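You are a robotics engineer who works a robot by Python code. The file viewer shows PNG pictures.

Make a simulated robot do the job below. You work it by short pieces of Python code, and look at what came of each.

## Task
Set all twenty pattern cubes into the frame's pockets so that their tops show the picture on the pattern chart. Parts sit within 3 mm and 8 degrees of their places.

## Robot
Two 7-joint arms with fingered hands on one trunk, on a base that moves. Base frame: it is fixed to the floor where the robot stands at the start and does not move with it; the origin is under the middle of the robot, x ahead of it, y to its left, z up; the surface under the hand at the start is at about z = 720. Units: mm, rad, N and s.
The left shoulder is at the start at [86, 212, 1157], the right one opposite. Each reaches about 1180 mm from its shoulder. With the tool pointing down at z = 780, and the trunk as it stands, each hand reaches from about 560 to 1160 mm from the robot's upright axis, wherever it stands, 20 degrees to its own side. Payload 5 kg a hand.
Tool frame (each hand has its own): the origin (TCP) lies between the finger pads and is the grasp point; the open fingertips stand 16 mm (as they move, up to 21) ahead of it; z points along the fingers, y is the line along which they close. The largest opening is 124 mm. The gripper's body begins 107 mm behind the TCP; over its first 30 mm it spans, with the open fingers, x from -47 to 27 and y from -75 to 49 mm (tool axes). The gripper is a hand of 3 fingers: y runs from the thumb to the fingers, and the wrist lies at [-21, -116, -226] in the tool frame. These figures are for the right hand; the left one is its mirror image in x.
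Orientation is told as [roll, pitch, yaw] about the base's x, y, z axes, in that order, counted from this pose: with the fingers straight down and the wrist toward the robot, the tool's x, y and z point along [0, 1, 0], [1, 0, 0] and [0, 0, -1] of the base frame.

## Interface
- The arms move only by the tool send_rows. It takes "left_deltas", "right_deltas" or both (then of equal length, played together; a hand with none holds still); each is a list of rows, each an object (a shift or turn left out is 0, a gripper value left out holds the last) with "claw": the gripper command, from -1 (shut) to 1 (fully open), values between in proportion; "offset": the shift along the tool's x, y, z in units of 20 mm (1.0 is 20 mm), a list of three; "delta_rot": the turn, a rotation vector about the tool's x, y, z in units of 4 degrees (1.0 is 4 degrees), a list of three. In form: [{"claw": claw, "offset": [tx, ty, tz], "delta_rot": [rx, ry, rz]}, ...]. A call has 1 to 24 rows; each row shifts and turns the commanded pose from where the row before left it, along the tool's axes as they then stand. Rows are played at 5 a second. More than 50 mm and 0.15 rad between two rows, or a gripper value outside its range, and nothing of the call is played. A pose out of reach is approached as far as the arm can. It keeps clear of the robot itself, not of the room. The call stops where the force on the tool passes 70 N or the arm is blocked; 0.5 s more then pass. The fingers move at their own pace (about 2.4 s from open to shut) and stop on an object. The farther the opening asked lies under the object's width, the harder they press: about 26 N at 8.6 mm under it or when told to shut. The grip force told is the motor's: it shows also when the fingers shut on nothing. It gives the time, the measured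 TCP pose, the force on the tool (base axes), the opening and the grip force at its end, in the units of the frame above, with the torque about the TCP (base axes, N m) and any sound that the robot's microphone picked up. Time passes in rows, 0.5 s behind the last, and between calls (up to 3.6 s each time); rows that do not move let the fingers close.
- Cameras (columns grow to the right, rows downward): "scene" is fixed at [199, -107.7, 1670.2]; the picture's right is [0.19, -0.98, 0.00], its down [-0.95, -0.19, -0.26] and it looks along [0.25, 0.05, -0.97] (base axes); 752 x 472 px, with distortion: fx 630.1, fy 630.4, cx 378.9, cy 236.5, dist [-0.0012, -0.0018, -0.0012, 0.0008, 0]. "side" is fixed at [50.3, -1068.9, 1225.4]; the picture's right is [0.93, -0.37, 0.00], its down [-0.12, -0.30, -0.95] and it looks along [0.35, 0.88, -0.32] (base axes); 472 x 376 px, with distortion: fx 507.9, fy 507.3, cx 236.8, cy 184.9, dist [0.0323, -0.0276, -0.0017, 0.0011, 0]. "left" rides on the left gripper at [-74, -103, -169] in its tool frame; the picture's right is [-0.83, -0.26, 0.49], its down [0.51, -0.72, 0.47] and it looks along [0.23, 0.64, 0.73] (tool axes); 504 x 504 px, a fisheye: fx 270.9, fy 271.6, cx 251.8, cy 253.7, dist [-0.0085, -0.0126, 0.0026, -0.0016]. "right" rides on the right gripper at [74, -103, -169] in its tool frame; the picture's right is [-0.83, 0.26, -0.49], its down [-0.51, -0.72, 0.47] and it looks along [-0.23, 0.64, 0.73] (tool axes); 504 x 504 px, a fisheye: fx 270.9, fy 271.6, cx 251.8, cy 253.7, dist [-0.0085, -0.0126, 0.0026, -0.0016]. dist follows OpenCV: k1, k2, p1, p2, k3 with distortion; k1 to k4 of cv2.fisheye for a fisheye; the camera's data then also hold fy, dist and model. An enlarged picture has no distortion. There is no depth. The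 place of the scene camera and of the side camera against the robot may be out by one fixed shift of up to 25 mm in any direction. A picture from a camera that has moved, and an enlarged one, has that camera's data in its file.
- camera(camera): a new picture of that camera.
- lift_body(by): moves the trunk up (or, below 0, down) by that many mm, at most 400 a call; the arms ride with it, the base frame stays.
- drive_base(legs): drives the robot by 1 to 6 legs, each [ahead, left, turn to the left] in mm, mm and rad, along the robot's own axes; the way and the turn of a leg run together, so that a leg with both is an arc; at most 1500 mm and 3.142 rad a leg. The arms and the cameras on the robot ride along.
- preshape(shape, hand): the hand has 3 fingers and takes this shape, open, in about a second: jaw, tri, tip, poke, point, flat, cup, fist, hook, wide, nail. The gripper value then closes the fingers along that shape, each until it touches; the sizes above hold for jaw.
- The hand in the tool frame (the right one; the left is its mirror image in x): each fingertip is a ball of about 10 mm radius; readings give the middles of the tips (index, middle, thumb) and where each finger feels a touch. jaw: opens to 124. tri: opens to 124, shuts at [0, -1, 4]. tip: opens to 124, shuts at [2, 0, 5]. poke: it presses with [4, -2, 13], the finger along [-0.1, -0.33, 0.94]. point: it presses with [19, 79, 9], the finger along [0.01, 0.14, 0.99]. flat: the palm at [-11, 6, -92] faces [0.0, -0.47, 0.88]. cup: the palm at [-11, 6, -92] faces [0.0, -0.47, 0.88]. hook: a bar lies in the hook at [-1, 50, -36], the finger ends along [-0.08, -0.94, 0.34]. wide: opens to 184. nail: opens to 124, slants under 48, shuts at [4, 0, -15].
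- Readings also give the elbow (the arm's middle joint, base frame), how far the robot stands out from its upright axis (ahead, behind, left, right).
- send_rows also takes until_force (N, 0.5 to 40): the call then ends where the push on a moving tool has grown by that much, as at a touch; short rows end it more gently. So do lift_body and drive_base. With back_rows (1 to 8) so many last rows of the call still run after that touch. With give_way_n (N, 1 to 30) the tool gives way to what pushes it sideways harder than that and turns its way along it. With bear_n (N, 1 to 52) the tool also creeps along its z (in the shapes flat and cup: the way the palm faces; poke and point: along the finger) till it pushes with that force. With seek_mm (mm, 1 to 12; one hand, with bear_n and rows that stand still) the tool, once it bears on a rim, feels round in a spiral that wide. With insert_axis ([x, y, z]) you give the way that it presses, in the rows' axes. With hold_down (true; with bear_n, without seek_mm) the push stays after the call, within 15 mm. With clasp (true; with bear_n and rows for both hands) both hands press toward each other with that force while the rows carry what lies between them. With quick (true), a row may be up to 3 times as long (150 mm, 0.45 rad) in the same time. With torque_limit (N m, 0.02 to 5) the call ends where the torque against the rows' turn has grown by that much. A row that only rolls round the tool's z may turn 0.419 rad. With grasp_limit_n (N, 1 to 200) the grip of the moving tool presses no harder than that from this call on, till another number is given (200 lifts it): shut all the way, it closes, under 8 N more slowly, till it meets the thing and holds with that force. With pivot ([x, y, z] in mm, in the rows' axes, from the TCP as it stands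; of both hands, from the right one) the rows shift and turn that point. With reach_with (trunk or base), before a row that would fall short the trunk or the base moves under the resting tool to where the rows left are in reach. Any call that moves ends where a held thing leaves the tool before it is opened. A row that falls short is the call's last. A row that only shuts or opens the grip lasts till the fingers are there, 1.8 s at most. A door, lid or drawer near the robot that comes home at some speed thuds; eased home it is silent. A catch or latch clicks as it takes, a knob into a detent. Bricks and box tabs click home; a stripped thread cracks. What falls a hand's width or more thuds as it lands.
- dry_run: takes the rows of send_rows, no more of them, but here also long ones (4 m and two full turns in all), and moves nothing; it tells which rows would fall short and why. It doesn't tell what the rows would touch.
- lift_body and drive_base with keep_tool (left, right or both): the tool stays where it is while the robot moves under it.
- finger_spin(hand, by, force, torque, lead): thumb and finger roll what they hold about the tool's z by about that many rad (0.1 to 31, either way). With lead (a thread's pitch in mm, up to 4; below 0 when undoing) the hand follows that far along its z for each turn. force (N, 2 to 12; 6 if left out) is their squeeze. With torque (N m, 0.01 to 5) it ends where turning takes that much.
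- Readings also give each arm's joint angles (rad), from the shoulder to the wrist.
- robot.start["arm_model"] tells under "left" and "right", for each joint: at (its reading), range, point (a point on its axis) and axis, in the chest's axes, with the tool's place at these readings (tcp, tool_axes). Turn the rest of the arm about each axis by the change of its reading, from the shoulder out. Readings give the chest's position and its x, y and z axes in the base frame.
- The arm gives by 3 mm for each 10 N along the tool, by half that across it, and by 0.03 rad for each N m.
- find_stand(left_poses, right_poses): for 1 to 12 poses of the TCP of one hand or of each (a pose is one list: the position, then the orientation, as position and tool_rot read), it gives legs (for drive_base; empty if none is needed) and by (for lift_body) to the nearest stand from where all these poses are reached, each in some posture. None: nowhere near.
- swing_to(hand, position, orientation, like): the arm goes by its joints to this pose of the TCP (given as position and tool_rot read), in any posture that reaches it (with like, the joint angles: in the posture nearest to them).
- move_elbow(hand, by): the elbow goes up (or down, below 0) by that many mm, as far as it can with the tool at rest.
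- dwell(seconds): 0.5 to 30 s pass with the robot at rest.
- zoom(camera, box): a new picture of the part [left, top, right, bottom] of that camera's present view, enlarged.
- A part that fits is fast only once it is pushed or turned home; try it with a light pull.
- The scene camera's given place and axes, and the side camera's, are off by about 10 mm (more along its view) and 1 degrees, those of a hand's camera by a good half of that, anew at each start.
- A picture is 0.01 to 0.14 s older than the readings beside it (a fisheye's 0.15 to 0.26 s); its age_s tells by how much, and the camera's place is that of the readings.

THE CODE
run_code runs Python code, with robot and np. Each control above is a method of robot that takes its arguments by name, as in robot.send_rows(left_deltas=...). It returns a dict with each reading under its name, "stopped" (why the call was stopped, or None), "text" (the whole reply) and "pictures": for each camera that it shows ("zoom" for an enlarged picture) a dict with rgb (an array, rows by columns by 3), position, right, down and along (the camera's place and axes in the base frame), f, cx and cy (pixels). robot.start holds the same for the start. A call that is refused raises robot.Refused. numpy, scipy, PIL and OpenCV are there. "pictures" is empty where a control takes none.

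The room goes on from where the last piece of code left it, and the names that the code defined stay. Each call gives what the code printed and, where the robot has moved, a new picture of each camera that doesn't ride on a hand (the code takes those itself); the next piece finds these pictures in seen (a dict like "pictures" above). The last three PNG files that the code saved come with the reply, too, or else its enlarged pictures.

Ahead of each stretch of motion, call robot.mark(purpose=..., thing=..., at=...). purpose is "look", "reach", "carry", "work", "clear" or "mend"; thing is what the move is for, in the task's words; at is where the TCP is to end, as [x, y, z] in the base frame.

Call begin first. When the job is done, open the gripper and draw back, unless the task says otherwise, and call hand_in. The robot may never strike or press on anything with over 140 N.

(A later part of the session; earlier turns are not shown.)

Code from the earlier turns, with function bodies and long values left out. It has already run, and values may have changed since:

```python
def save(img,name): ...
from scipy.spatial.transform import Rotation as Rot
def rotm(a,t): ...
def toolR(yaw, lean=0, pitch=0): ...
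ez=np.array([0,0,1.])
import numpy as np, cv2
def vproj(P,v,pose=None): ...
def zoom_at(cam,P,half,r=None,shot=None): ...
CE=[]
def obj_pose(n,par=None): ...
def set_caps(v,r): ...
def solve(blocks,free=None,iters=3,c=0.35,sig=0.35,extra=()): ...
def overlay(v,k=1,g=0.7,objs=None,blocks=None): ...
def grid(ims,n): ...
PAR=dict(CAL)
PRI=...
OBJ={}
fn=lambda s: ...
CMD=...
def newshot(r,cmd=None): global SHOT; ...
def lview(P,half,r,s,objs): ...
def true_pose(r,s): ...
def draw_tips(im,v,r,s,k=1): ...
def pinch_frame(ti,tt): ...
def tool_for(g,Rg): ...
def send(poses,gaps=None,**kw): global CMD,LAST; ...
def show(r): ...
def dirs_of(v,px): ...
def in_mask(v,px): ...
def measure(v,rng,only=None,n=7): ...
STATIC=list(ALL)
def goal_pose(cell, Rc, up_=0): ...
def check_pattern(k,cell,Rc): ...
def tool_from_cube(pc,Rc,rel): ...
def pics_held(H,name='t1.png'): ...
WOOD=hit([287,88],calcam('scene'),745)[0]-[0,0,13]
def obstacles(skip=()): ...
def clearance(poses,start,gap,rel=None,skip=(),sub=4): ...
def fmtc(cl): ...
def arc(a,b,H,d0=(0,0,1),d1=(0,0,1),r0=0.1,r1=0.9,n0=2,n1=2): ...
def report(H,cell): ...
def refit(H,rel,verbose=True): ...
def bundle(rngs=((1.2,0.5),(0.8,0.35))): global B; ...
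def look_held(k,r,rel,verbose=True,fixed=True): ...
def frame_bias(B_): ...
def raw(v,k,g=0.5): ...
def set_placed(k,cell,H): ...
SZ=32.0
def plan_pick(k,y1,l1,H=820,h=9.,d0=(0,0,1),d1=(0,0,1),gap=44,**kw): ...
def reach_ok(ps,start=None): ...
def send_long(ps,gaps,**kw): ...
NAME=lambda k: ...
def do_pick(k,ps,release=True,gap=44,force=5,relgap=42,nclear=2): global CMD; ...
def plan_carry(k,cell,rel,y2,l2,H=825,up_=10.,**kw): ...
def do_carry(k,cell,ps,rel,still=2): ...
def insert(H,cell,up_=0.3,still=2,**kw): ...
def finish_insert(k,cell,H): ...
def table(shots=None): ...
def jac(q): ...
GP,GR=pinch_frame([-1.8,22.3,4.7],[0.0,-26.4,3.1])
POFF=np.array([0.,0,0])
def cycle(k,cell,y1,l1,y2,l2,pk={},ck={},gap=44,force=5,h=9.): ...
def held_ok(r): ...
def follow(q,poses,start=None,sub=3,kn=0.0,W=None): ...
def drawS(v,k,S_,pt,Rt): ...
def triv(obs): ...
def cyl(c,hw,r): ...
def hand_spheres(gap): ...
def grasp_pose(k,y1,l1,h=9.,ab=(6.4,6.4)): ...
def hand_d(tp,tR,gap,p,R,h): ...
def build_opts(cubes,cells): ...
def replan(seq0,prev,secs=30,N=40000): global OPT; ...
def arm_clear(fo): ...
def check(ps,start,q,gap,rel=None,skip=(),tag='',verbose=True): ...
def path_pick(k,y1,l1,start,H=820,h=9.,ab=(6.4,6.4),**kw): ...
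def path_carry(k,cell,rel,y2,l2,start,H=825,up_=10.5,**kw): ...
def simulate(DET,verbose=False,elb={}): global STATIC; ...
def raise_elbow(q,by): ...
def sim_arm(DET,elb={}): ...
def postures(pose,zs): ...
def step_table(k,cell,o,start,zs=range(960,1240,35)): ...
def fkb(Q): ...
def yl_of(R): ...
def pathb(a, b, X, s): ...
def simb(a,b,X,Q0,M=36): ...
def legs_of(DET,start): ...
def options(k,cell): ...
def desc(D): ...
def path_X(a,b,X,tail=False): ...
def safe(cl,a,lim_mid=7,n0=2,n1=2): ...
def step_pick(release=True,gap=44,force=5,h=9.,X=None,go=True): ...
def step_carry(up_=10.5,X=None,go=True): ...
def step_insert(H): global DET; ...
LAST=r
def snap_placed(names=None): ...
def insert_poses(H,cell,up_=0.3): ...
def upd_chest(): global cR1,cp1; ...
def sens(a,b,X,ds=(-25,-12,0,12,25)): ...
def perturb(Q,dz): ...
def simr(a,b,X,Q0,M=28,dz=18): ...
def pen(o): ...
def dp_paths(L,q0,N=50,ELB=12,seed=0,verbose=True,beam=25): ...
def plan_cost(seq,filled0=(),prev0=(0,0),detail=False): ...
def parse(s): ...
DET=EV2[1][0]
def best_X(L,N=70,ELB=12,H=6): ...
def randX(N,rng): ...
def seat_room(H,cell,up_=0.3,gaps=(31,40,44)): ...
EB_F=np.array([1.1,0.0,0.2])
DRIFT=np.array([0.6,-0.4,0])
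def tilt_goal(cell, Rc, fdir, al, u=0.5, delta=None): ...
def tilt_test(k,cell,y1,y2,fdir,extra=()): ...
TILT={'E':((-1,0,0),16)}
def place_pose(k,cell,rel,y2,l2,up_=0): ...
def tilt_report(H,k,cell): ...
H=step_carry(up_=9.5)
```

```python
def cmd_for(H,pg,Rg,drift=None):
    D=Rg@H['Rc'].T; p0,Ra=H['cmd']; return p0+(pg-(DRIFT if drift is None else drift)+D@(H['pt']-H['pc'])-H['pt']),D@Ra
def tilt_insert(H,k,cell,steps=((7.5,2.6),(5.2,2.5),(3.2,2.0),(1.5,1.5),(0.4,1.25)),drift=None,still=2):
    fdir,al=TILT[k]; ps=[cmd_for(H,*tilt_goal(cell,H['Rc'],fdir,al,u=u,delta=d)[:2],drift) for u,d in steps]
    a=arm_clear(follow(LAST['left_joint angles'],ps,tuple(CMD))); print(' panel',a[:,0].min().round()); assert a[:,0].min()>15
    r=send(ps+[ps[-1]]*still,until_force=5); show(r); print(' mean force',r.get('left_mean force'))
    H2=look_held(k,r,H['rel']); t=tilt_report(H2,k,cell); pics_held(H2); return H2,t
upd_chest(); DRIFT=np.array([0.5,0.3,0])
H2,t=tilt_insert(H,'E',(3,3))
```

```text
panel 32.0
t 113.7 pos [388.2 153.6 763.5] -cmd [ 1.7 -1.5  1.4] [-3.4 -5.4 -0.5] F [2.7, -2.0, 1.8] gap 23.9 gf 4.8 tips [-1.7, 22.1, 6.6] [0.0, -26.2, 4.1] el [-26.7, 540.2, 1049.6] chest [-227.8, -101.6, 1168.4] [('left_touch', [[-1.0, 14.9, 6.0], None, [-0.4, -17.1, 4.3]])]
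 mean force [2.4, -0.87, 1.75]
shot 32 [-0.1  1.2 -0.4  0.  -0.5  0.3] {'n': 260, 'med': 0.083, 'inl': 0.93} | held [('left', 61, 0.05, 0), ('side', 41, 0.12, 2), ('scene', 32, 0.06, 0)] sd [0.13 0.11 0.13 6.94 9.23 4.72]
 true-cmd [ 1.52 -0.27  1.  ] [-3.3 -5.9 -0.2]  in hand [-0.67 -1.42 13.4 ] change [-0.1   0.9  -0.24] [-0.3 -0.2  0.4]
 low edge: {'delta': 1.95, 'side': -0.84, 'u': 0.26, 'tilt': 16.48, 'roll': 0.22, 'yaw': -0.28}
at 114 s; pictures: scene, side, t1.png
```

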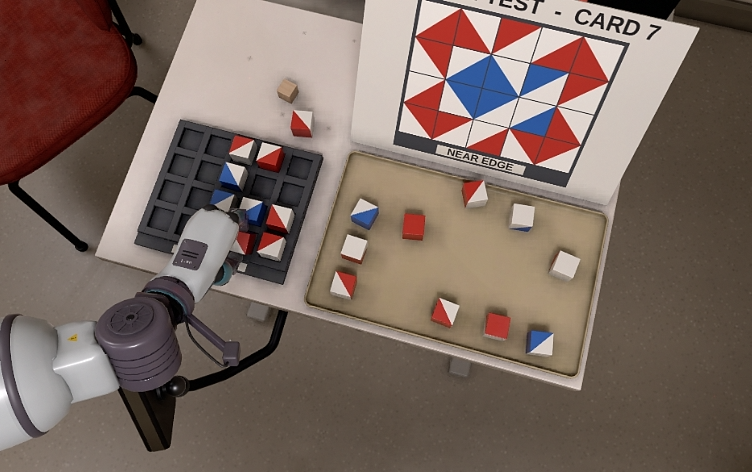

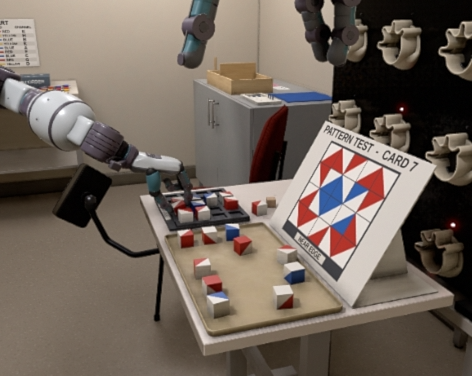

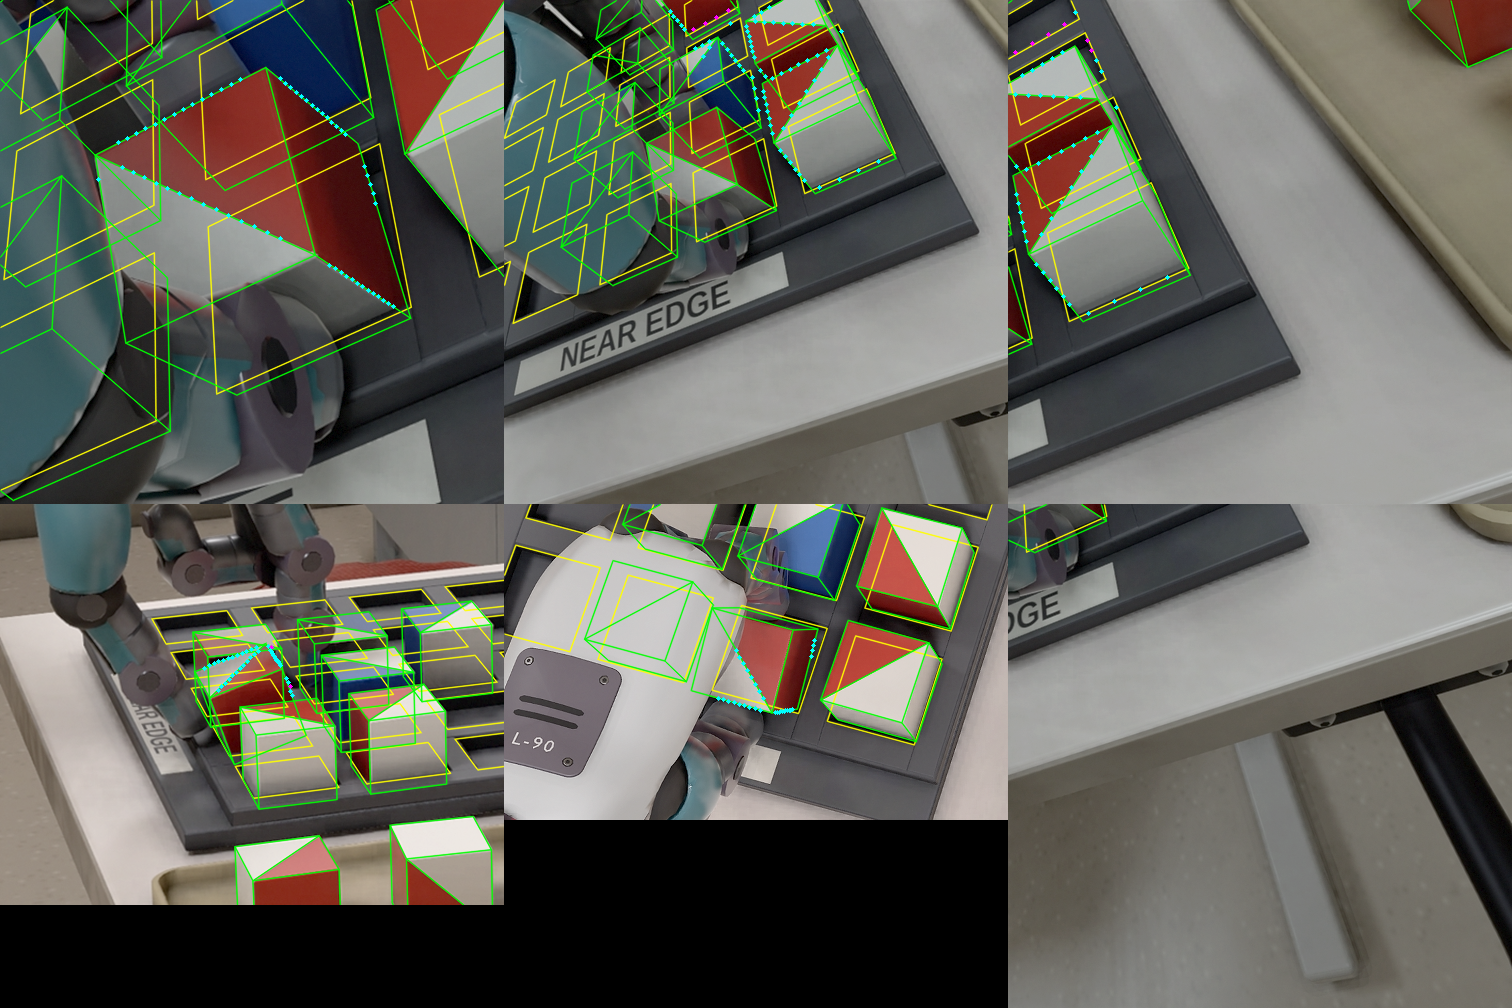

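```python
def lift_off(gap=35,hs=(3,9,20,38),gap2=44):
    p,R=CMD; ps=[(p,R)]+[(p+[0,0,h],R) for h in hs]
    robot.mark(purpose='clear',thing='pattern cube, set in its pocket',at=ps[-1][0].round().tolist())
    r=send(ps,[gap]+[None]*(len(hs)-1)+[gap2]); show(r); return r
def check_seat(k,cell,Rc,r,pic=True):
    # free fit of a cube just let go
    pg,Rg=goal_pose(cell,Rc); s=newshot(r); name='%s?%d'%(k,s); OBJ[name]=dict(R0=Rg,zkey=None); PAR[name]=np.r_[pg,0,0,0]; PRI[name]=(PAR[name].copy(),np.array([2,2,2,80,80,40.]))
    objs=[j for j in STATIC if j not in (k,k+'*')]+[name]; vs=[]
    for cam,h in (('side',39),('scene',62)):
        v=zoom_at(cam,pg+[0,0,8],h); v['objs']=objs; v['n']=12; set_caps(v,r); vs.append(v)
    for rng,c in ((3,1.5),(2,.8),(1.2,.5),(.8,.35)):
        bl=[b for v in vs for b in measure(v,rng,[name])]
        if bl: st,sd=solve(bl,free=[name],c=c)
    print(' after release',k,(PAR[name][:3]-pg).round(2),np.degrees(PAR[name][3:]/1000).round(1),[(b['v']['cam'],len(b['r']),float(np.median(abs(b['r'])).round(2))) for b in bl])
    vl=lview(pg,60,r,s,objs)
    if pic: save(grid([overlay(vs[0],1.4,objs=[name]),raw(vs[1],1,.7),raw(vl,1,.7),raw(vs[0],1.4,.7)],2),'t1.png')
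    return dict(pc=PAR[name][:3],Rc=obj_pose(name)[1],e=PAR[name][:3]-pg,er=np.degrees(PAR[name][3:]/1000))
r=lift_off()
Cs=check_seat('E',(3,3),H2['Rc'],r)
```

```text
t 116.2 pos [388.4 154.8 799.8] -cmd [ 1.9 -0.3 -0.3] [-4.3 -5.4  1.2] F [-0.6, -0.1, -0.6] gap 41.3 gf 0.0 tips [-0.7, 32.0, 4.5] [1.8, -31.9, 4.4] el [-29.7, 547.3, 1064.5] chest [-228.1, -101.6, 1168.4] []
 after release E [-0.    1.01 -0.33] [ 0.8 -0.1  0.2] [('side', 59, 0.09), ('scene', 63, 0.03)]
at 116 s; pictures: scene, side, t1.png
```

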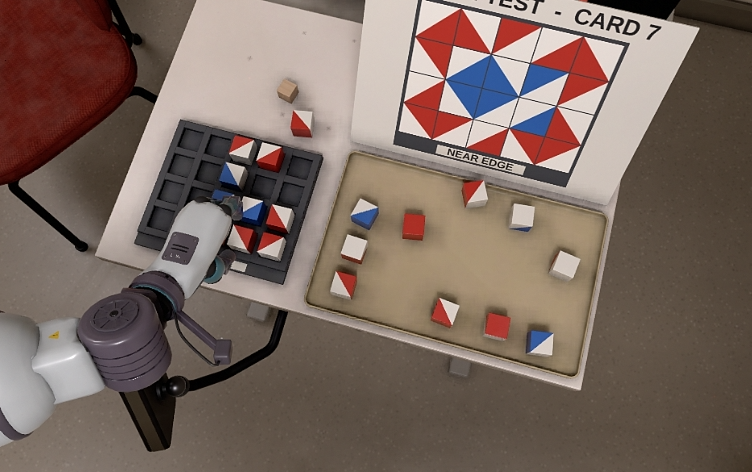

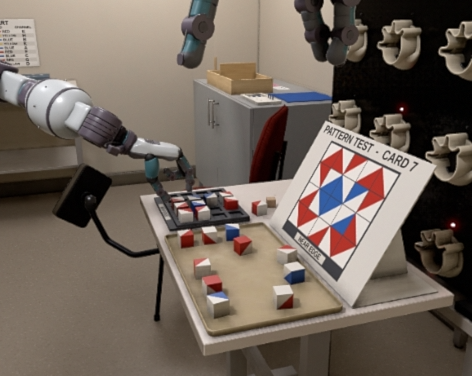

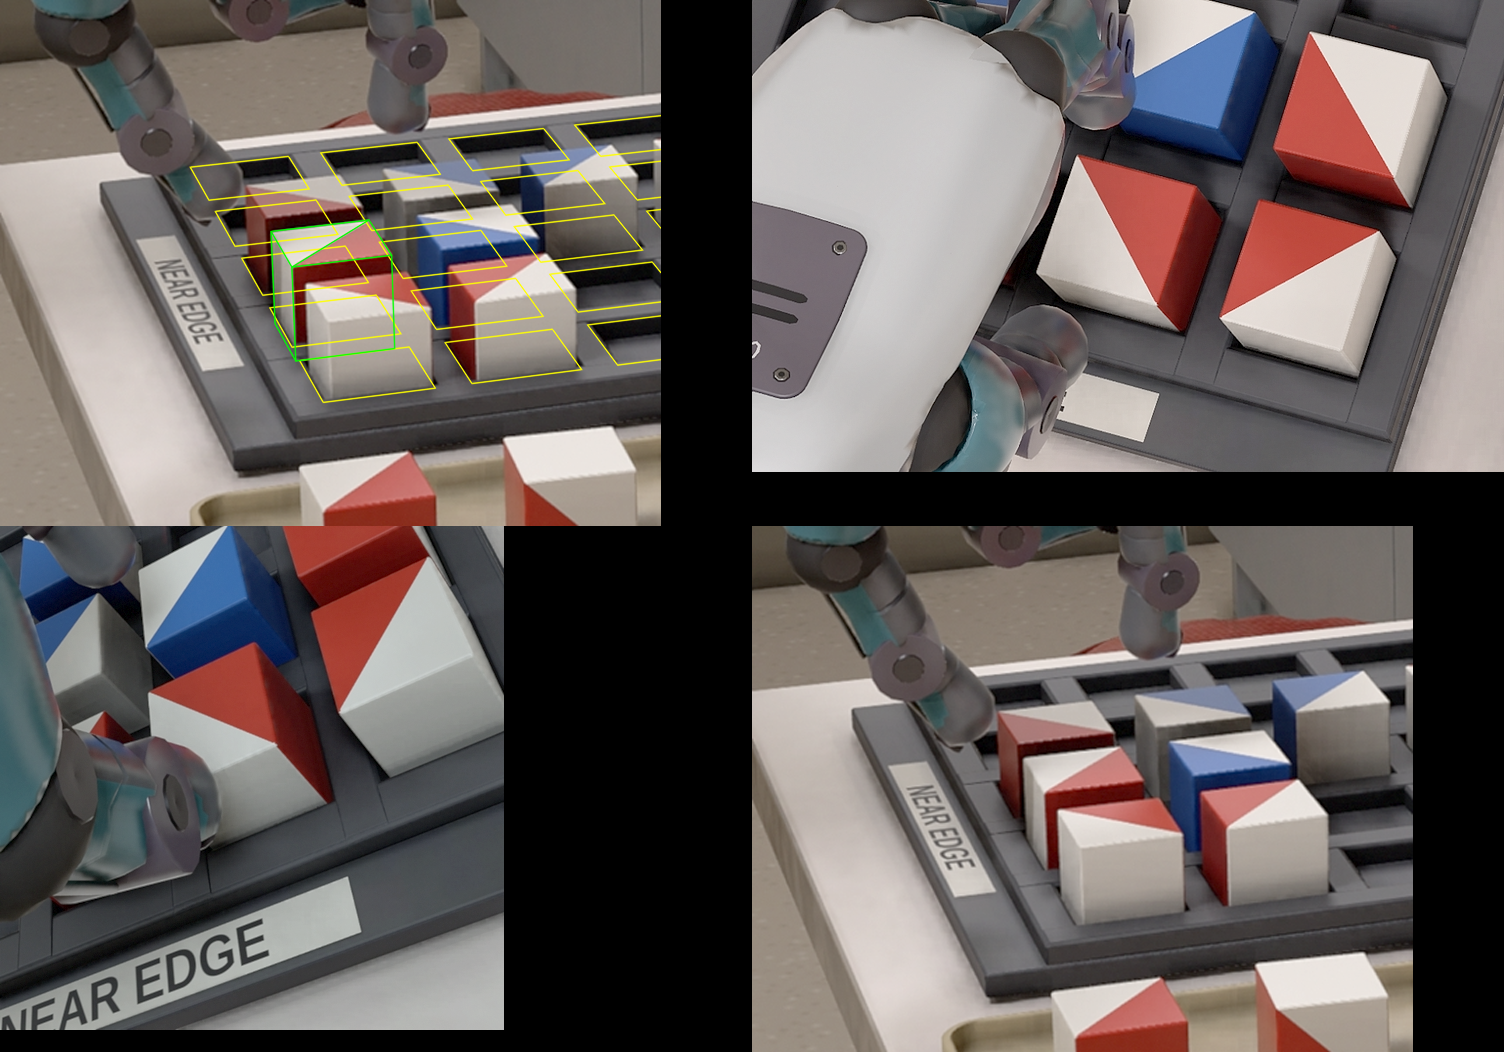

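```python
set_placed('E',(3,3),Cs); DET=DET[1:]
TILT.update(F=((0,1,0),16),O=((0,1,0),16),C=((-1,0,0),16),S=((0,-1,0),16),Q=((0,-1,0),16))
AB=(6.4,6.4)
OPTS=dict(R=((0,0),-3,39,-94,-51,AB),T=((0,1),5,0,-4,0,None),D=((2,1),-89,-45,-4,45,AB),G=((2,0),5,40,-4,-50,AB),I=((3,0),-14,42,-94,-48,AB),
 F=((1,1),-107,0,-94,0,None),O=((1,0),-94,0,-94,0,None),C=((3,1),20,0,-4,0,None),J=((0,4),-8,45,-4,-45,AB),S=((1,3),-87,0,-94,0,None),Q=((1,4),-11,0,-94,0,None))
def mk(order): return [(k,OPTS[k][0],OPTS[k][1:5]+(0,OPTS[k][5],0,(9,9)),0) for k in order]
upd_chest(); EV3={}
for order in ('RTDGIFOCJSQ','RTDGIFOSCJQ','RTDSGIFOCJQ','RSTDGICFOJQ'):
    bp=dp_paths(legs_of(mk(order),tuple(CMD)),LAST['left_joint angles'],N=50,ELB=10,verbose=False); EV3[order]=bp
    print(order,round(bp[0]),[h if h[0]=='elbow' else (h[0],h[2]['dp'],h[2]['mg'],h[2]['w6']) for h in bp[2] if h[0]=='elbow' or h[2]['dp']<40 or h[2]['mg']<.25 or h[2]['w6']>-.22 or h[2]['dc']<25])
```

```text
RTDGIFOCJSQ 221 [('elbow', 1067, 1141), ('pick R', 30.29, 0.23, -0.88), ('carry R', 32.93, 0.18, -0.27), ('elbow', 1070, 1017), ('pick G', 37.07, 0.26, -0.22), ('carry G', 44.22, 0.15, -0.63), ('pick I', 55.26, 0.19, -0.55)]
RTDGIFOSCJQ 229 [('elbow', 1067, 1141), ('pick R', 30.29, 0.23, -0.88), ('carry R', 32.93, 0.18, -0.27), ('elbow', 1070, 1017), ('pick G', 37.07, 0.26, -0.22), ('carry G', 44.22, 0.15, -0.63), ('pick I', 55.26, 0.19, -0.55), ('elbow', 1049, 1023), ('pick J', 45.43, 0.31, -0.21)]
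RTDSGIFOCJQ 218 [('elbow', 1067, 1141), ('pick R', 30.29, 0.23, -0.88), ('carry R', 32.93, 0.18, -0.27), ('elbow', 1070, 998), ('pick G', 33.14, 0.5, -0.4), ('carry G', 37.41, 0.22, -0.64), ('pick J', 39.76, 0.35, -0.25)]
RSTDGICFOJQ 288 [('elbow', 1067, 1141), ('pick R', 30.29, 0.23, -0.88), ('carry R', 32.93, 0.18, -0.27), ('elbow', 1070, 998), ('pick G', 45.4, 0.08, -0.14), ('elbow', 1068, 1031), ('carry G', 38.53, 0.17, -0.64), ('pick I', 76.28, 0.21, -0.52)]
at 116 s; pictures: none, as the robot has not moved
```

```python
DET=mk('RTDSGIFOCJQ')
robot.mark(purpose='reach',thing=NAME('R'),at=[340,-238,748])
r=robot.move_elbow(hand='left',by=78); LAST=r; show(r)
EB_T=np.array([1.8,0.3,0.0])
L=legs_of(DET,tuple(CMD)); XR=best_X(L,N=150,ELB=14,H=4); print(XR.round(2)); o=sens(L[0][1],L[0][2],XR)
step_pick(release=False,X=XR,go=False)
```

```text
t 118.0 pos [388.6 155.  799.6] -cmd [ 2.1 -0.1 -0.5] [-4.3 -5.4  1.2] F [0.1, 0.8, -0.3] gap 42.0 gf 0.1 tips [-0.7, 32.0, 4.5] [-0.8, -32.1, 3.6] el [5.6, 541.1, 1146.2] chest [-227.9, -101.7, 1169.0] []
 ahead: [('pick R', 1029.11, 41.1, 0.23, -0.87), ('carry R', 1072.04, 43.81, 0.25, -0.35), ('elbow', 1072, 961), ('pick T', 923.1, 47.77, 0.65, -0.62)]
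[832.54 880.16  13.7    0.23   0.73   0.1    0.73   5.  ]
 sens {'el': [997.17, 1015.35, 1028.95, 1042.19, 1056.31], 'dp': [36.5, 45.85, 53.06, 60.22, 63.95], 'mg': [0.23, 0.23, 0.23, 0.23, 0.23], 'w6': [-0.9, -0.89, -0.88, -0.87, -0.86]}
pick R 13 rows: 24E* 35E* 45M* 59M* 68O 72O 85O 82Q 78Q 63R 27R 5R 4R
  pick R arm: panel 53 chart 351 table 89 joint margin 0.23 (end 0.45) elbow z 1028..1153 end 1028 [ 1.85  0.59 -1.83  2.07  0.25 -0.88  2.24]
at 118 s; pictures: scene, side
```

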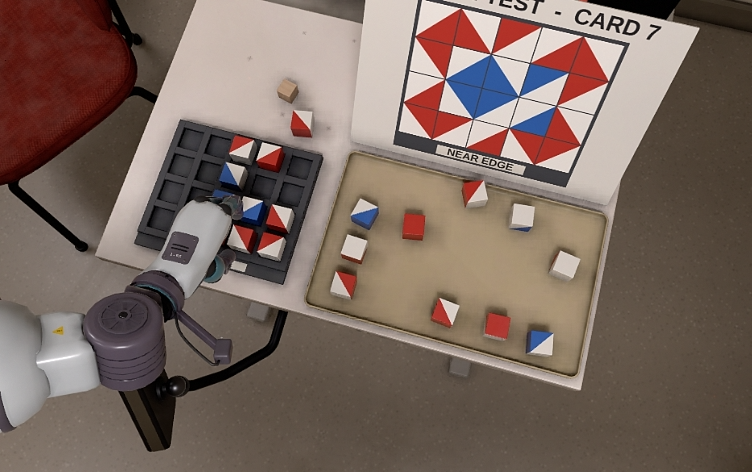

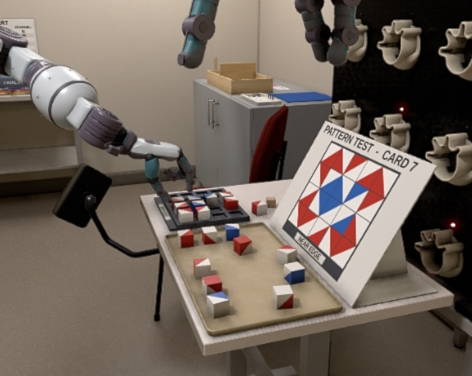

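```python
G=step_pick(release=False,X=XR); pics_held(G)
L=legs_of(DET,tuple(CMD))[1:]; tp,tR=place_pose('R',(0,0),G['rel'],-94,-51,11); L[0]=(L[0][0],tuple(CMD),(tp-EB_F,tR))
XC=best_X(L,N=200,ELB=14,H=4); print(XC.round(2)); o=sens(L[0][1],L[0][2],XC); step_carry(up_=11,X=XC,go=False)
```

```text
pick R 13 rows: 24E* 35E* 45M* 59M* 68O 72O 85O 82Q 78Q 63R 27R 5R 4R
  pick R arm: panel 53 chart 351 table 89 joint margin 0.23 (end 0.45) elbow z 1028..1153 end 1028 [ 1.85  0.59 -1.83  2.07  0.25 -0.88  2.24]
t 122.2 pos [ 342.2 -236.3  747.9] -cmd [ 2.5  1.  -0.6] [-2.6 -2.8 -0.4] F [0.1, -0.5, 0.2] gap 28.1 gf 5.2 tips [-1.6, 24.2, 4.9] [0.1, -23.2, 3.9] el [186.8, 345.8, 1030.6] chest [-227.3, -100.7, 1169.3] [('left_touch', [[-0.3, 16.9, 4.5], None, [-0.9, -15.6, 4.1]])]
shot 34 [ 0.6  0.7  0.2  1.3  1.3 -0.2] {'n': 147, 'med': 0.073, 'inl': 1.0} | held [('left', 72, 0.09, 3), ('side', 52, 0.11, 0), ('scene', 44, 0.07, 0)] sd [ 0.11  0.14  0.16 10.74  6.21  6.37]
 true-cmd [ 3.15  1.73 -0.33] [-1.4 -1.4 -0.6]  in hand [-4.11 -0.92 13.31] change [-2.27  1.46  0.41] [1.7 0.5 2.5]
 ahead: [('carry R', 1073.45, 43.29, 0.17, -0.37), ('elbow', 1073, 1018), ('pick T', 976.3, 84.21, 0.5, -0.26), ('carry T', 1012.9, 94.11, 0.75, -0.96)]
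[927.58 914.41  39.32   0.35   0.65   0.11   0.81 -12.14]
 sens {'el': [1065.82, 1069.73, 1072.32, 1074.54, 1076.9], 'dp': [39.84, 47.19, 52.84, 58.59, 66.41], 'mg': [0.25, 0.22, 0.2, 0.19, 0.15], 'w6': [-0.49, -0.48, -0.45, -0.41, -0.33]}
carry R 26 rows: 14ta/30S 29Q/30S 59Q/41S 86Q/73Q 99/95Q 99 99 99 99 99 99 99 99 99 99 99 99 99 99 99 99/89K* 87K*/78K* 59K*/50fr 32fr/20fr 21fr/9fr 17fr/5fr
  carry R arm: panel 62 chart 359 table 95 joint margin 0.23 (end 0.23) elbow z 1037..1282 end 1068 [ 1.69  1.18 -1.5   1.53  2.64 -0.49 -2.46]
at 122 s; pictures: scene, side, t1.png
```

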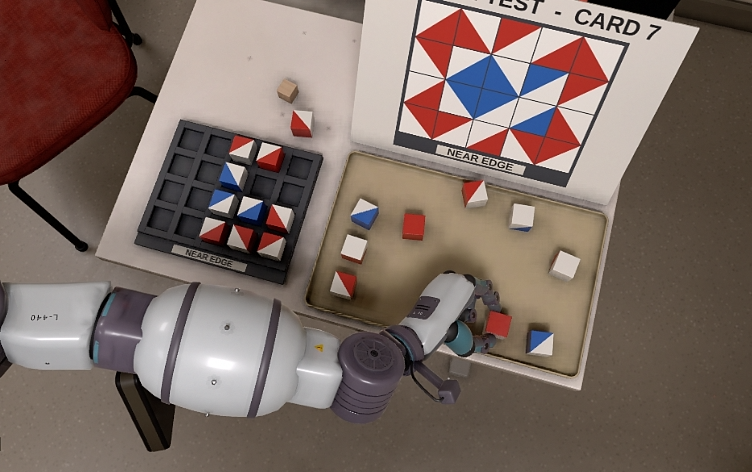

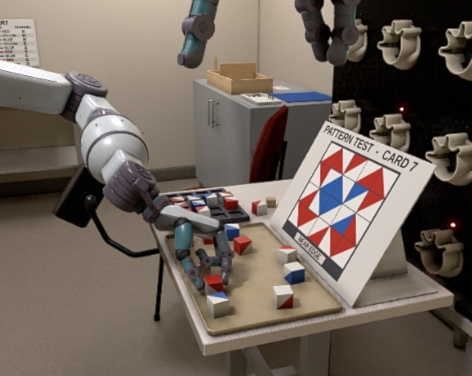

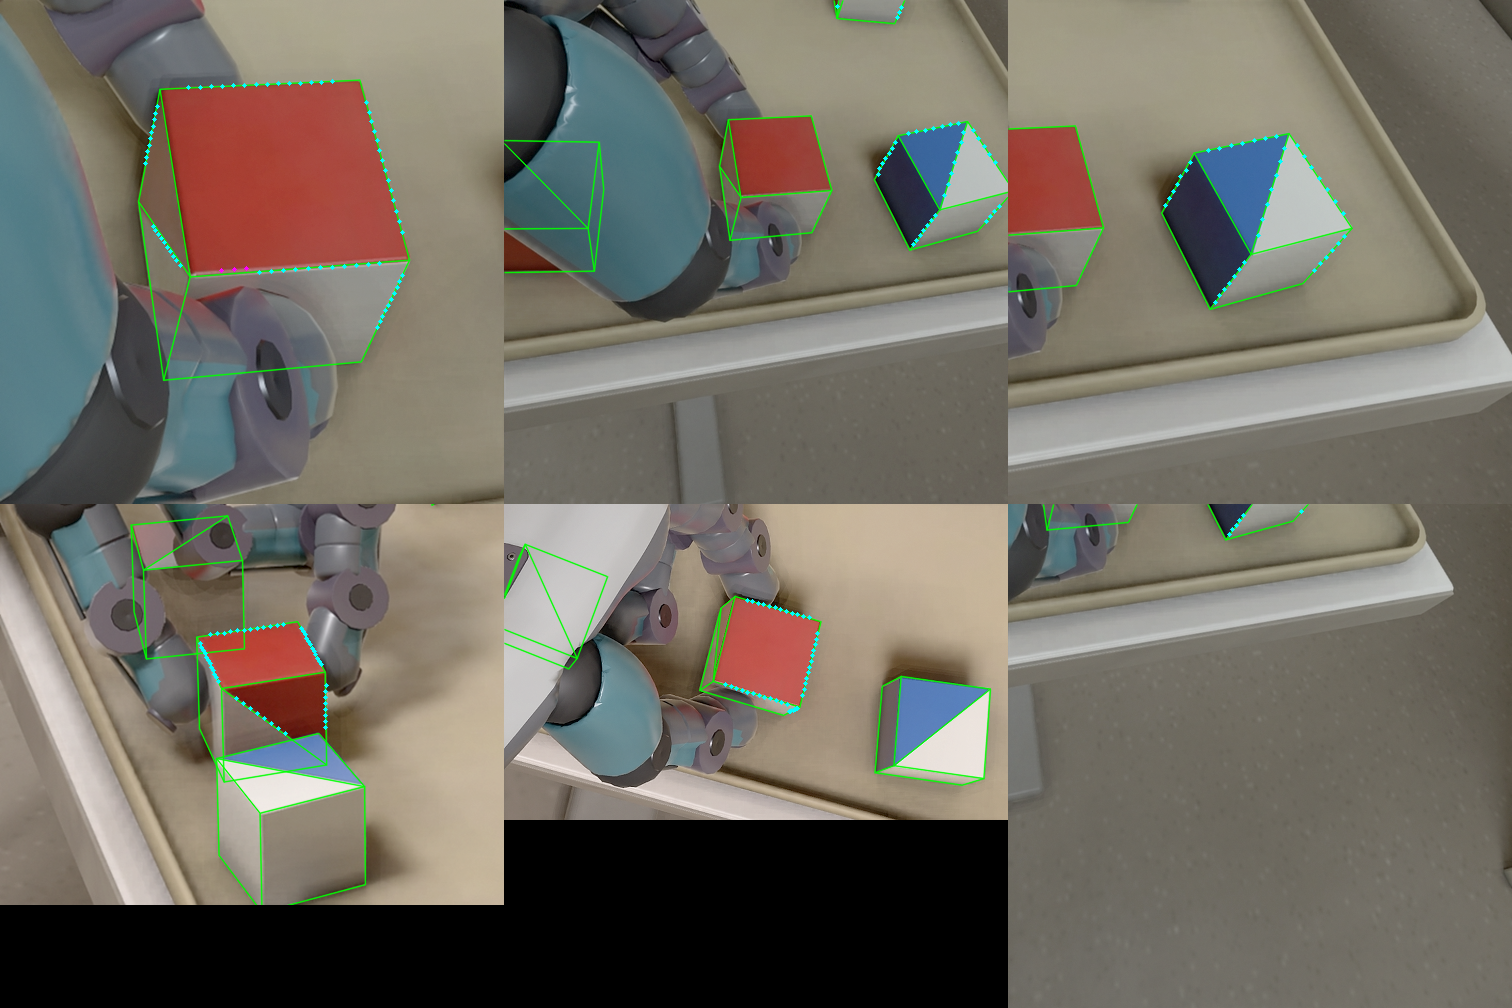

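```python
H=step_carry(up_=11,X=XC); seat_room(H,(0,0))
```

```text
carry R 26 rows: 14ta/30S 29Q/30S 59Q/41S 86Q/73Q 99/95Q 99 99 99 99 99 99 99 99 99 99 99 99 99 99 99 99/89K* 87K*/78K* 59K*/50fr 32fr/20fr 21fr/9fr 17fr/5fr
  carry R arm: panel 62 chart 359 table 95 joint margin 0.23 (end 0.23) elbow z 1037..1282 end 1068 [ 1.69  1.18 -1.5   1.53  2.64 -0.49 -2.46]
t 128.4 pos [536.2 281.2 768.4] -cmd [ 2.2 -0.3  0.2] [ 3.5 -6.8  0.6] F [1.1, 0.6, -0.3] gap 25.8 gf 5.1 tips [-1.7, 22.7, 5.9] [0.0, -24.0, 3.8] el [-23.5, 538.3, 1048.4] chest [-227.2, -101.5, 1168.2] [('left_touch', [[-1.3, 15.0, 5.1], None, [0.1, -16.4, 4.2]])]
shot 35 [-1.2  1.4 -0.4 -0.7  2.5 -2. ] {'n': 373, 'med': 0.115, 'inl': 0.79} | held [('left', 91, 0.08, 0), ('side', 60, 0.14, 2), ('scene', 43, 0.23, 0)] sd [0.1  0.12 0.1  6.94 6.52 5.88]
 true-cmd [ 0.93  1.16 -0.15] [ 2.8 -4.3 -1.3]  in hand [-4.   -1.16 13.9 ] change [ 0.11 -0.24  0.59] [0.6 0.3 0.2]
 cube - seat [ 0.42  1.35 10.37] deg [ 0.7 -0.6  0.3]
 room at seat [(31, '7fr', np.float64(7.1)), (40, '6fr', np.float64(6.9)), (44, '7fr', np.float64(7.3))]
at 128 s; pictures: scene, side, t1.png
```

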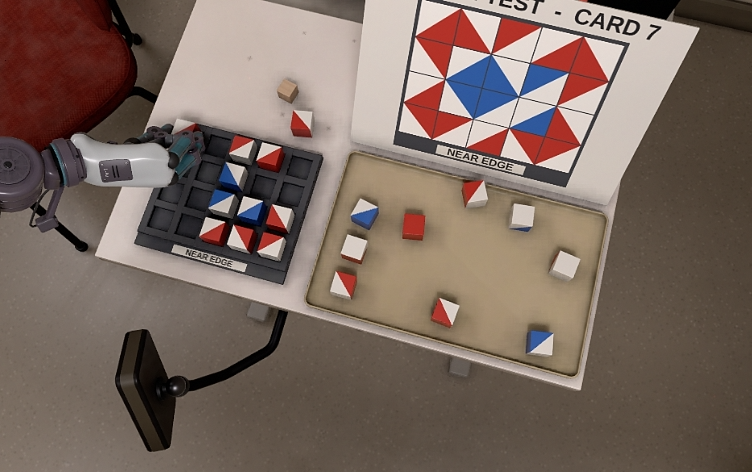

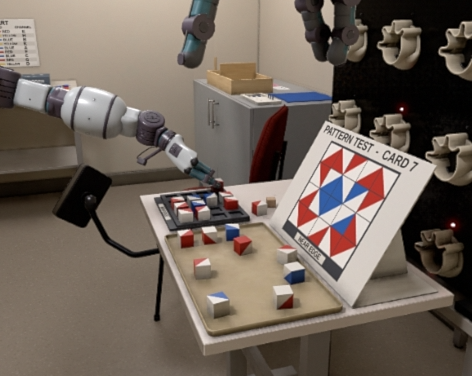

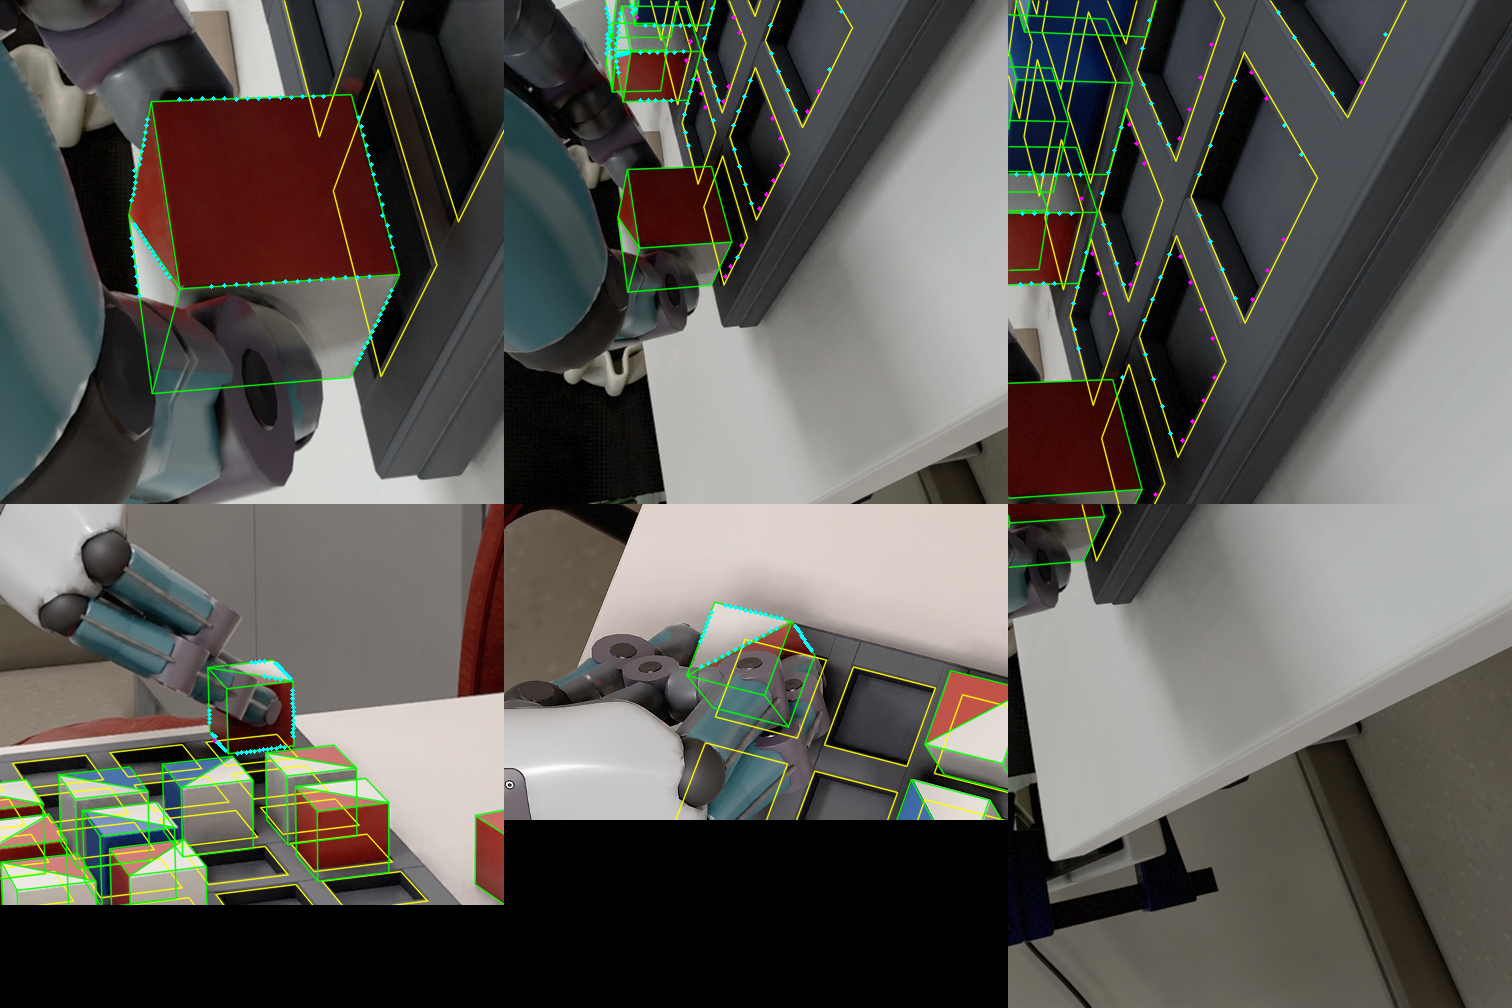

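```python
DRIFT=np.array([0.3,-0.25,0])
ok,H2=step_insert(H)
if ok:
    upd_chest(); L=legs_of(DET,tuple(CMD))
    for elb in (12,1000):
        bp=dp_paths(L[:10],LAST['left_joint angles'],N=60,ELB=elb,verbose=False); print(round(bp[0]),[(h if h[0]=='elbow' else (h[0],)+tuple(h[2][f] for f in ('el','dp','mg','w6'))) for h in bp[2]])
```

```text
t 130.0 pos [535.2 280.7 758.5] -cmd [1.7 0.2 0.3] [-1.7 -4.8 -1.3] F [-0.3, 1.2, -0.4] gap 25.2 gf 4.8 tips [-1.9, 24.1, 5.2] [-1.5, -24.4, 4.1] el [-23.1, 534.9, 1035.5] chest [-229.2, -100.8, 1170.3] [('left_touch', [[0.0, 16.3, 5.1], None, [-0.9, -16.3, 4.2]])]
 mean force [0.14, 0.3, -0.45]
shot 36 [-0.3  0.9 -0.2 -0.2  1.5 -4. ] {'n': 287, 'med': 0.13, 'inl': 0.73} | held [('left', 57, 0.08, 0), ('side', 33, 0.12, 0), ('scene', 46, 0.15, 0)] sd [0.11 0.13 0.13 8.6  8.76 6.58]
 true-cmd [1.46 1.03 0.1 ] [-2.  -3.3 -5.3]  in hand [-4.37 -0.97 14.11] change [-0.36  0.18  0.21] [-0.  -0.9 -1.2]
 cube - seat [ 0.12 -0.19  0.16] deg [-1.1  1.1  0.4]
SEATED
93 [('pick T', 1056.32, 120.86, 0.28, -0.23), ('carry T', 1084.81, 133.3, 0.81, -0.83), ('pick D', 1062.53, 125.41, 0.64, -0.54), ('carry D', 1083.14, 126.11, 0.48, -0.37), ('pick S', 1085.07, 128.41, 0.41, -0.35), ('carry S', 1119.71, 152.87, 0.71, -0.6), ('pick G', 1031.14, 36.64, 0.44, -0.37), ('carry G', 1162.63, 38.62, 0.24, -0.64), ('pick I', 983.24, 57.16, 0.27, -0.55), ('carry I', 1117.09, 52.78, 0.26, -0.36)]
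96 [('pick T', 1056.32, 120.86, 0.28, -0.23), ('carry T', 1084.81, 133.3, 0.81, -0.83), ('pick D', 1035.13, 100.39, 0.66, -0.56), ('carry D', 1068.77, 101.48, 0.58, -0.4), ('pick S', 1045.09, 91.47, 0.51, -0.38), ('carry S', 1097.06, 115.78, 0.73, -0.7), ('pick G', 1031.86, 35.66, 0.52, -0.51), ('carry G', 1167.47, 38.9, 0.22, -0.64), ('pick I', 991.15, 64.69, 0.25, -0.54), ('carry I', 1113.79, 60.22, 0.31, -0.23)]
at 130 s; pictures: scene, side, t1.png
```

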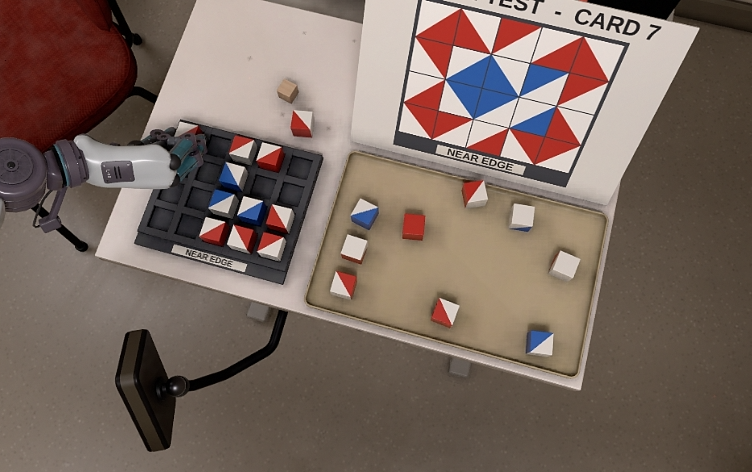

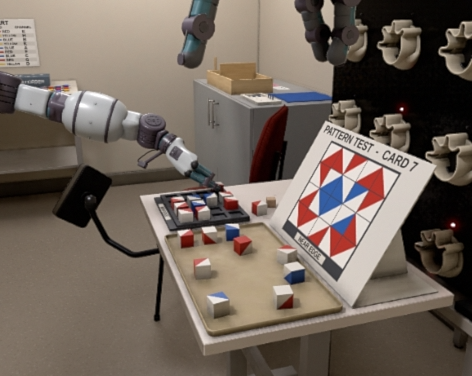

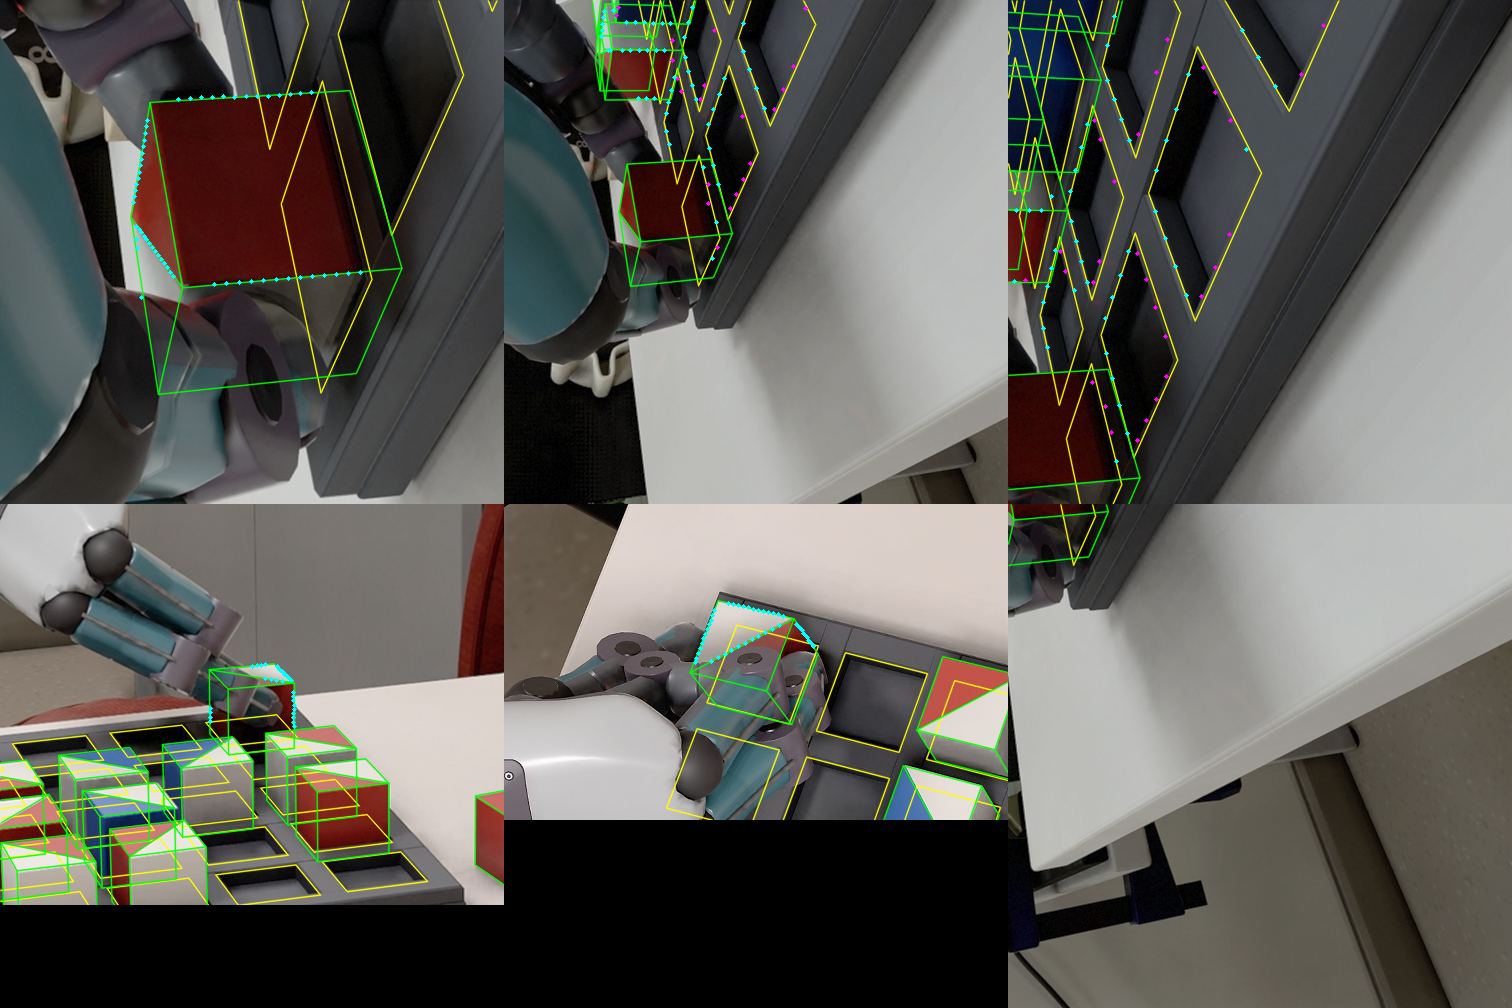

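```python
vw=zoom_at('scene',WOOD,62); vw['objs']=['T']; vs_=zoom_at('side',WOOD,39); vs_['objs']=['T']
def box_draw(im,v,p,R,h,k=1):
    for a,b,_,_ in CE[:12]:
        q=(vproj(p+(np.array([a,b])*2*h)@R.T,v)+.5)*k-.5; cv2.line(im,tuple(q[0].astype(int)),tuple(q[1].astype(int)),(255,0,255),1,cv2.LINE_AA)
    return im
save(grid([box_draw(overlay(vw),vw,WOOD,np.eye(3),np.array([17,17,13])),box_draw(overlay(vs_,1.25),vs_,WOOD,np.eye(3),np.array([17,17,13]),1.25)],2),'t1.png')
for h in (9,7):
    tp,tR,rel_,_=grasp_pose('T',5,0,h=h)
    print(h,[(g,sorted([(round(hand_d(tp,tR,g,*o[1:]),1),o[0]) for o in obstacles()])[:5]) for g in (42,44)])
```

```text
9 [(42, [(np.float64(4.0), 'T'), (np.float64(5.7), 'table'), (np.float64(6.4), 'frame'), (np.float64(6.5), 'wood'), (np.float64(10.6), 'H*')]), (44, [(np.float64(5.0), 'T'), (np.float64(5.5), 'frame'), (np.float64(5.6), 'table'), (np.float64(6.4), 'wood'), (np.float64(10.5), 'H*')])]
7 [(42, [(np.float64(4.0), 'T'), (np.float64(7.2), 'wood'), (np.float64(7.3), 'frame'), (np.float64(7.7), 'table'), (np.float64(10.8), 'H*')]), (44, [(np.float64(5.0), 'T'), (np.float64(6.5), 'frame'), (np.float64(6.9), 'wood'), (np.float64(7.6), 'table'), (np.float64(10.7), 'H*')])]
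at 130 s; pictures: t1.png
```

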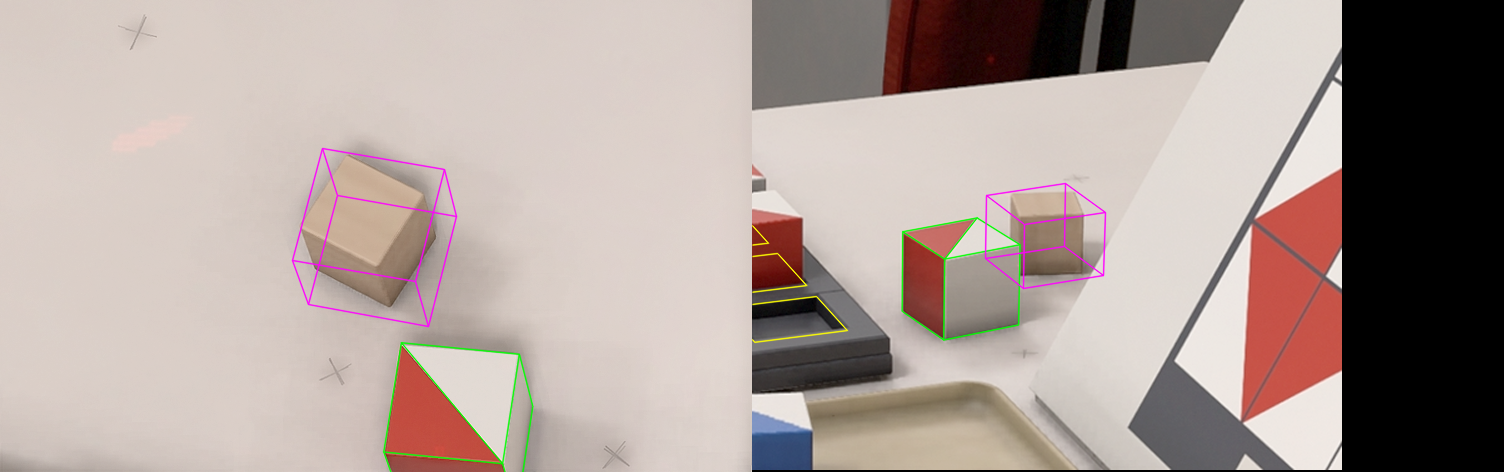

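```python
EB_T=np.array([2.0,0.5,0.2]); EB_F=np.array([1.6,0.5,0.1])
G=step_pick(h=7.5); H=step_carry(up_=10.5); seat_room(H,(0,1))
```

```text
ahead: [('pick T', 1080.39, 133.8, 0.28, -0.22), ('carry T', 1105.21, 144.11, 0.78, -0.79), ('pick D', 1052.31, 116.24, 0.67, -0.54), ('carry D', 1043.76, 116.93, 0.65, -0.45)]
pick T 21 rows: 5R* 9R* 32R* 55R* 58R* 60R* 62R* 65R* 68R* 70K* 69L* 69L* 69L* 69L* 70K* 70K* 69H* 55H* 28T 6T 4fr
  pick T arm: panel 139 chart 189 table 100 joint margin 0.40 (end 0.96) elbow z 1042..1135 end 1050 [ 1.84  0.73 -1.53  1.52  0.74 -1.04  1.14]
t 137.7 pos [607.5 111.1 749.8] -cmd [3.9 2.  2. ] [ 1.  -6.1  1. ] F [-0.3, 0.2, 0.4] gap 26.4 gf 4.9 tips [-2.3, 23.4, 4.6] [0.2, -24.8, 3.5] el [154.0, 403.5, 1038.4] chest [-227.3, -99.4, 1168.0] [('left_touch', [[-0.6, 15.2, 4.2], None, [-0.1, -16.7, 3.4]])]
shot 37 [-0.3  0.5 -0.5  0.2  0.3 -1. ] {'n': 55, 'med': 0.054, 'inl': 1.0} | held [('left', 52, 0.05, 0), ('side', 43, 0.09, 0), ('scene', 7, 0.02, 0)] sd [ 0.23  0.24  0.21 12.53 14.49  5.19]
 true-cmd [3.57 2.45 1.49] [ 1.1 -5.9  0.1]  in hand [-2.89 -1.61 13.52] change [-2.    0.71  1.12] [ 0.4 -0.3  1.6]
 ahead: [('carry T', 1070.72, 126.76, 0.79, -0.88), ('pick D', 1020.04, 87.82, 0.66, -0.58), ('carry D', 1085.06, 89.03, 0.47, -0.36), ('pick S', 1093.11, 134.49, 0.4, -0.35)]
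carry T 9 rows: 10ta/21wo 17wo/22wo 28H*/31H* 41H*/33H* 49K*/36K* 40L*/20K* 24R*/12K* 20R*/8fr 17fr/4fr
  carry T arm: panel 142 chart 195 table 162 joint margin 0.79 (end 0.82) elbow z 1045..1087 end 1070 [ 1.81  1.03 -1.48  1.7   0.85 -0.91  0.89]
t 140.0 pos [541.4 237.7 769.9] -cmd [2.5 0.7 0.2] [ 1.9 -3.3 -0.4] F [0.6, 0.4, -0.3] gap 24.8 gf 4.9 tips [-2.3, 23.4, 4.6] [0.2, -24.8, 3.5] el [53.4, 499.9, 1069.5] chest [-228.0, -100.6, 1169.2] [('left_touch', [[-1.3, 15.9, 5.0], None, [-0.5, -16.3, 4.0]])]
shot 38 [-0.5  0.2  0.   0.4 -1.6  0.3] {'n': 388, 'med': 0.175, 'inl': 0.9} | held [('left', 86, 0.07, 0), ('side', 52, 0.15, 2), ('scene', 58, 0.06, 1)] sd [0.12 0.11 0.17 6.91 8.61 3.63]
 true-cmd [1.96 0.86 0.24] [ 2.3 -4.9 -0. ]  in hand [-2.38 -1.   14.43] change [0.51 0.62 0.91] [-0.4  0.1  0.5]
 cube - seat [1.09 0.9  9.74] deg [ 0.2 -0.7 -0.5]
 room at seat [(31, '8fr', np.float64(8.3)), (40, '8fr', np.float64(8.2)), (44, '8fr', np.float64(8.1))]
at 140 s; pictures: scene, side, t1.png
```

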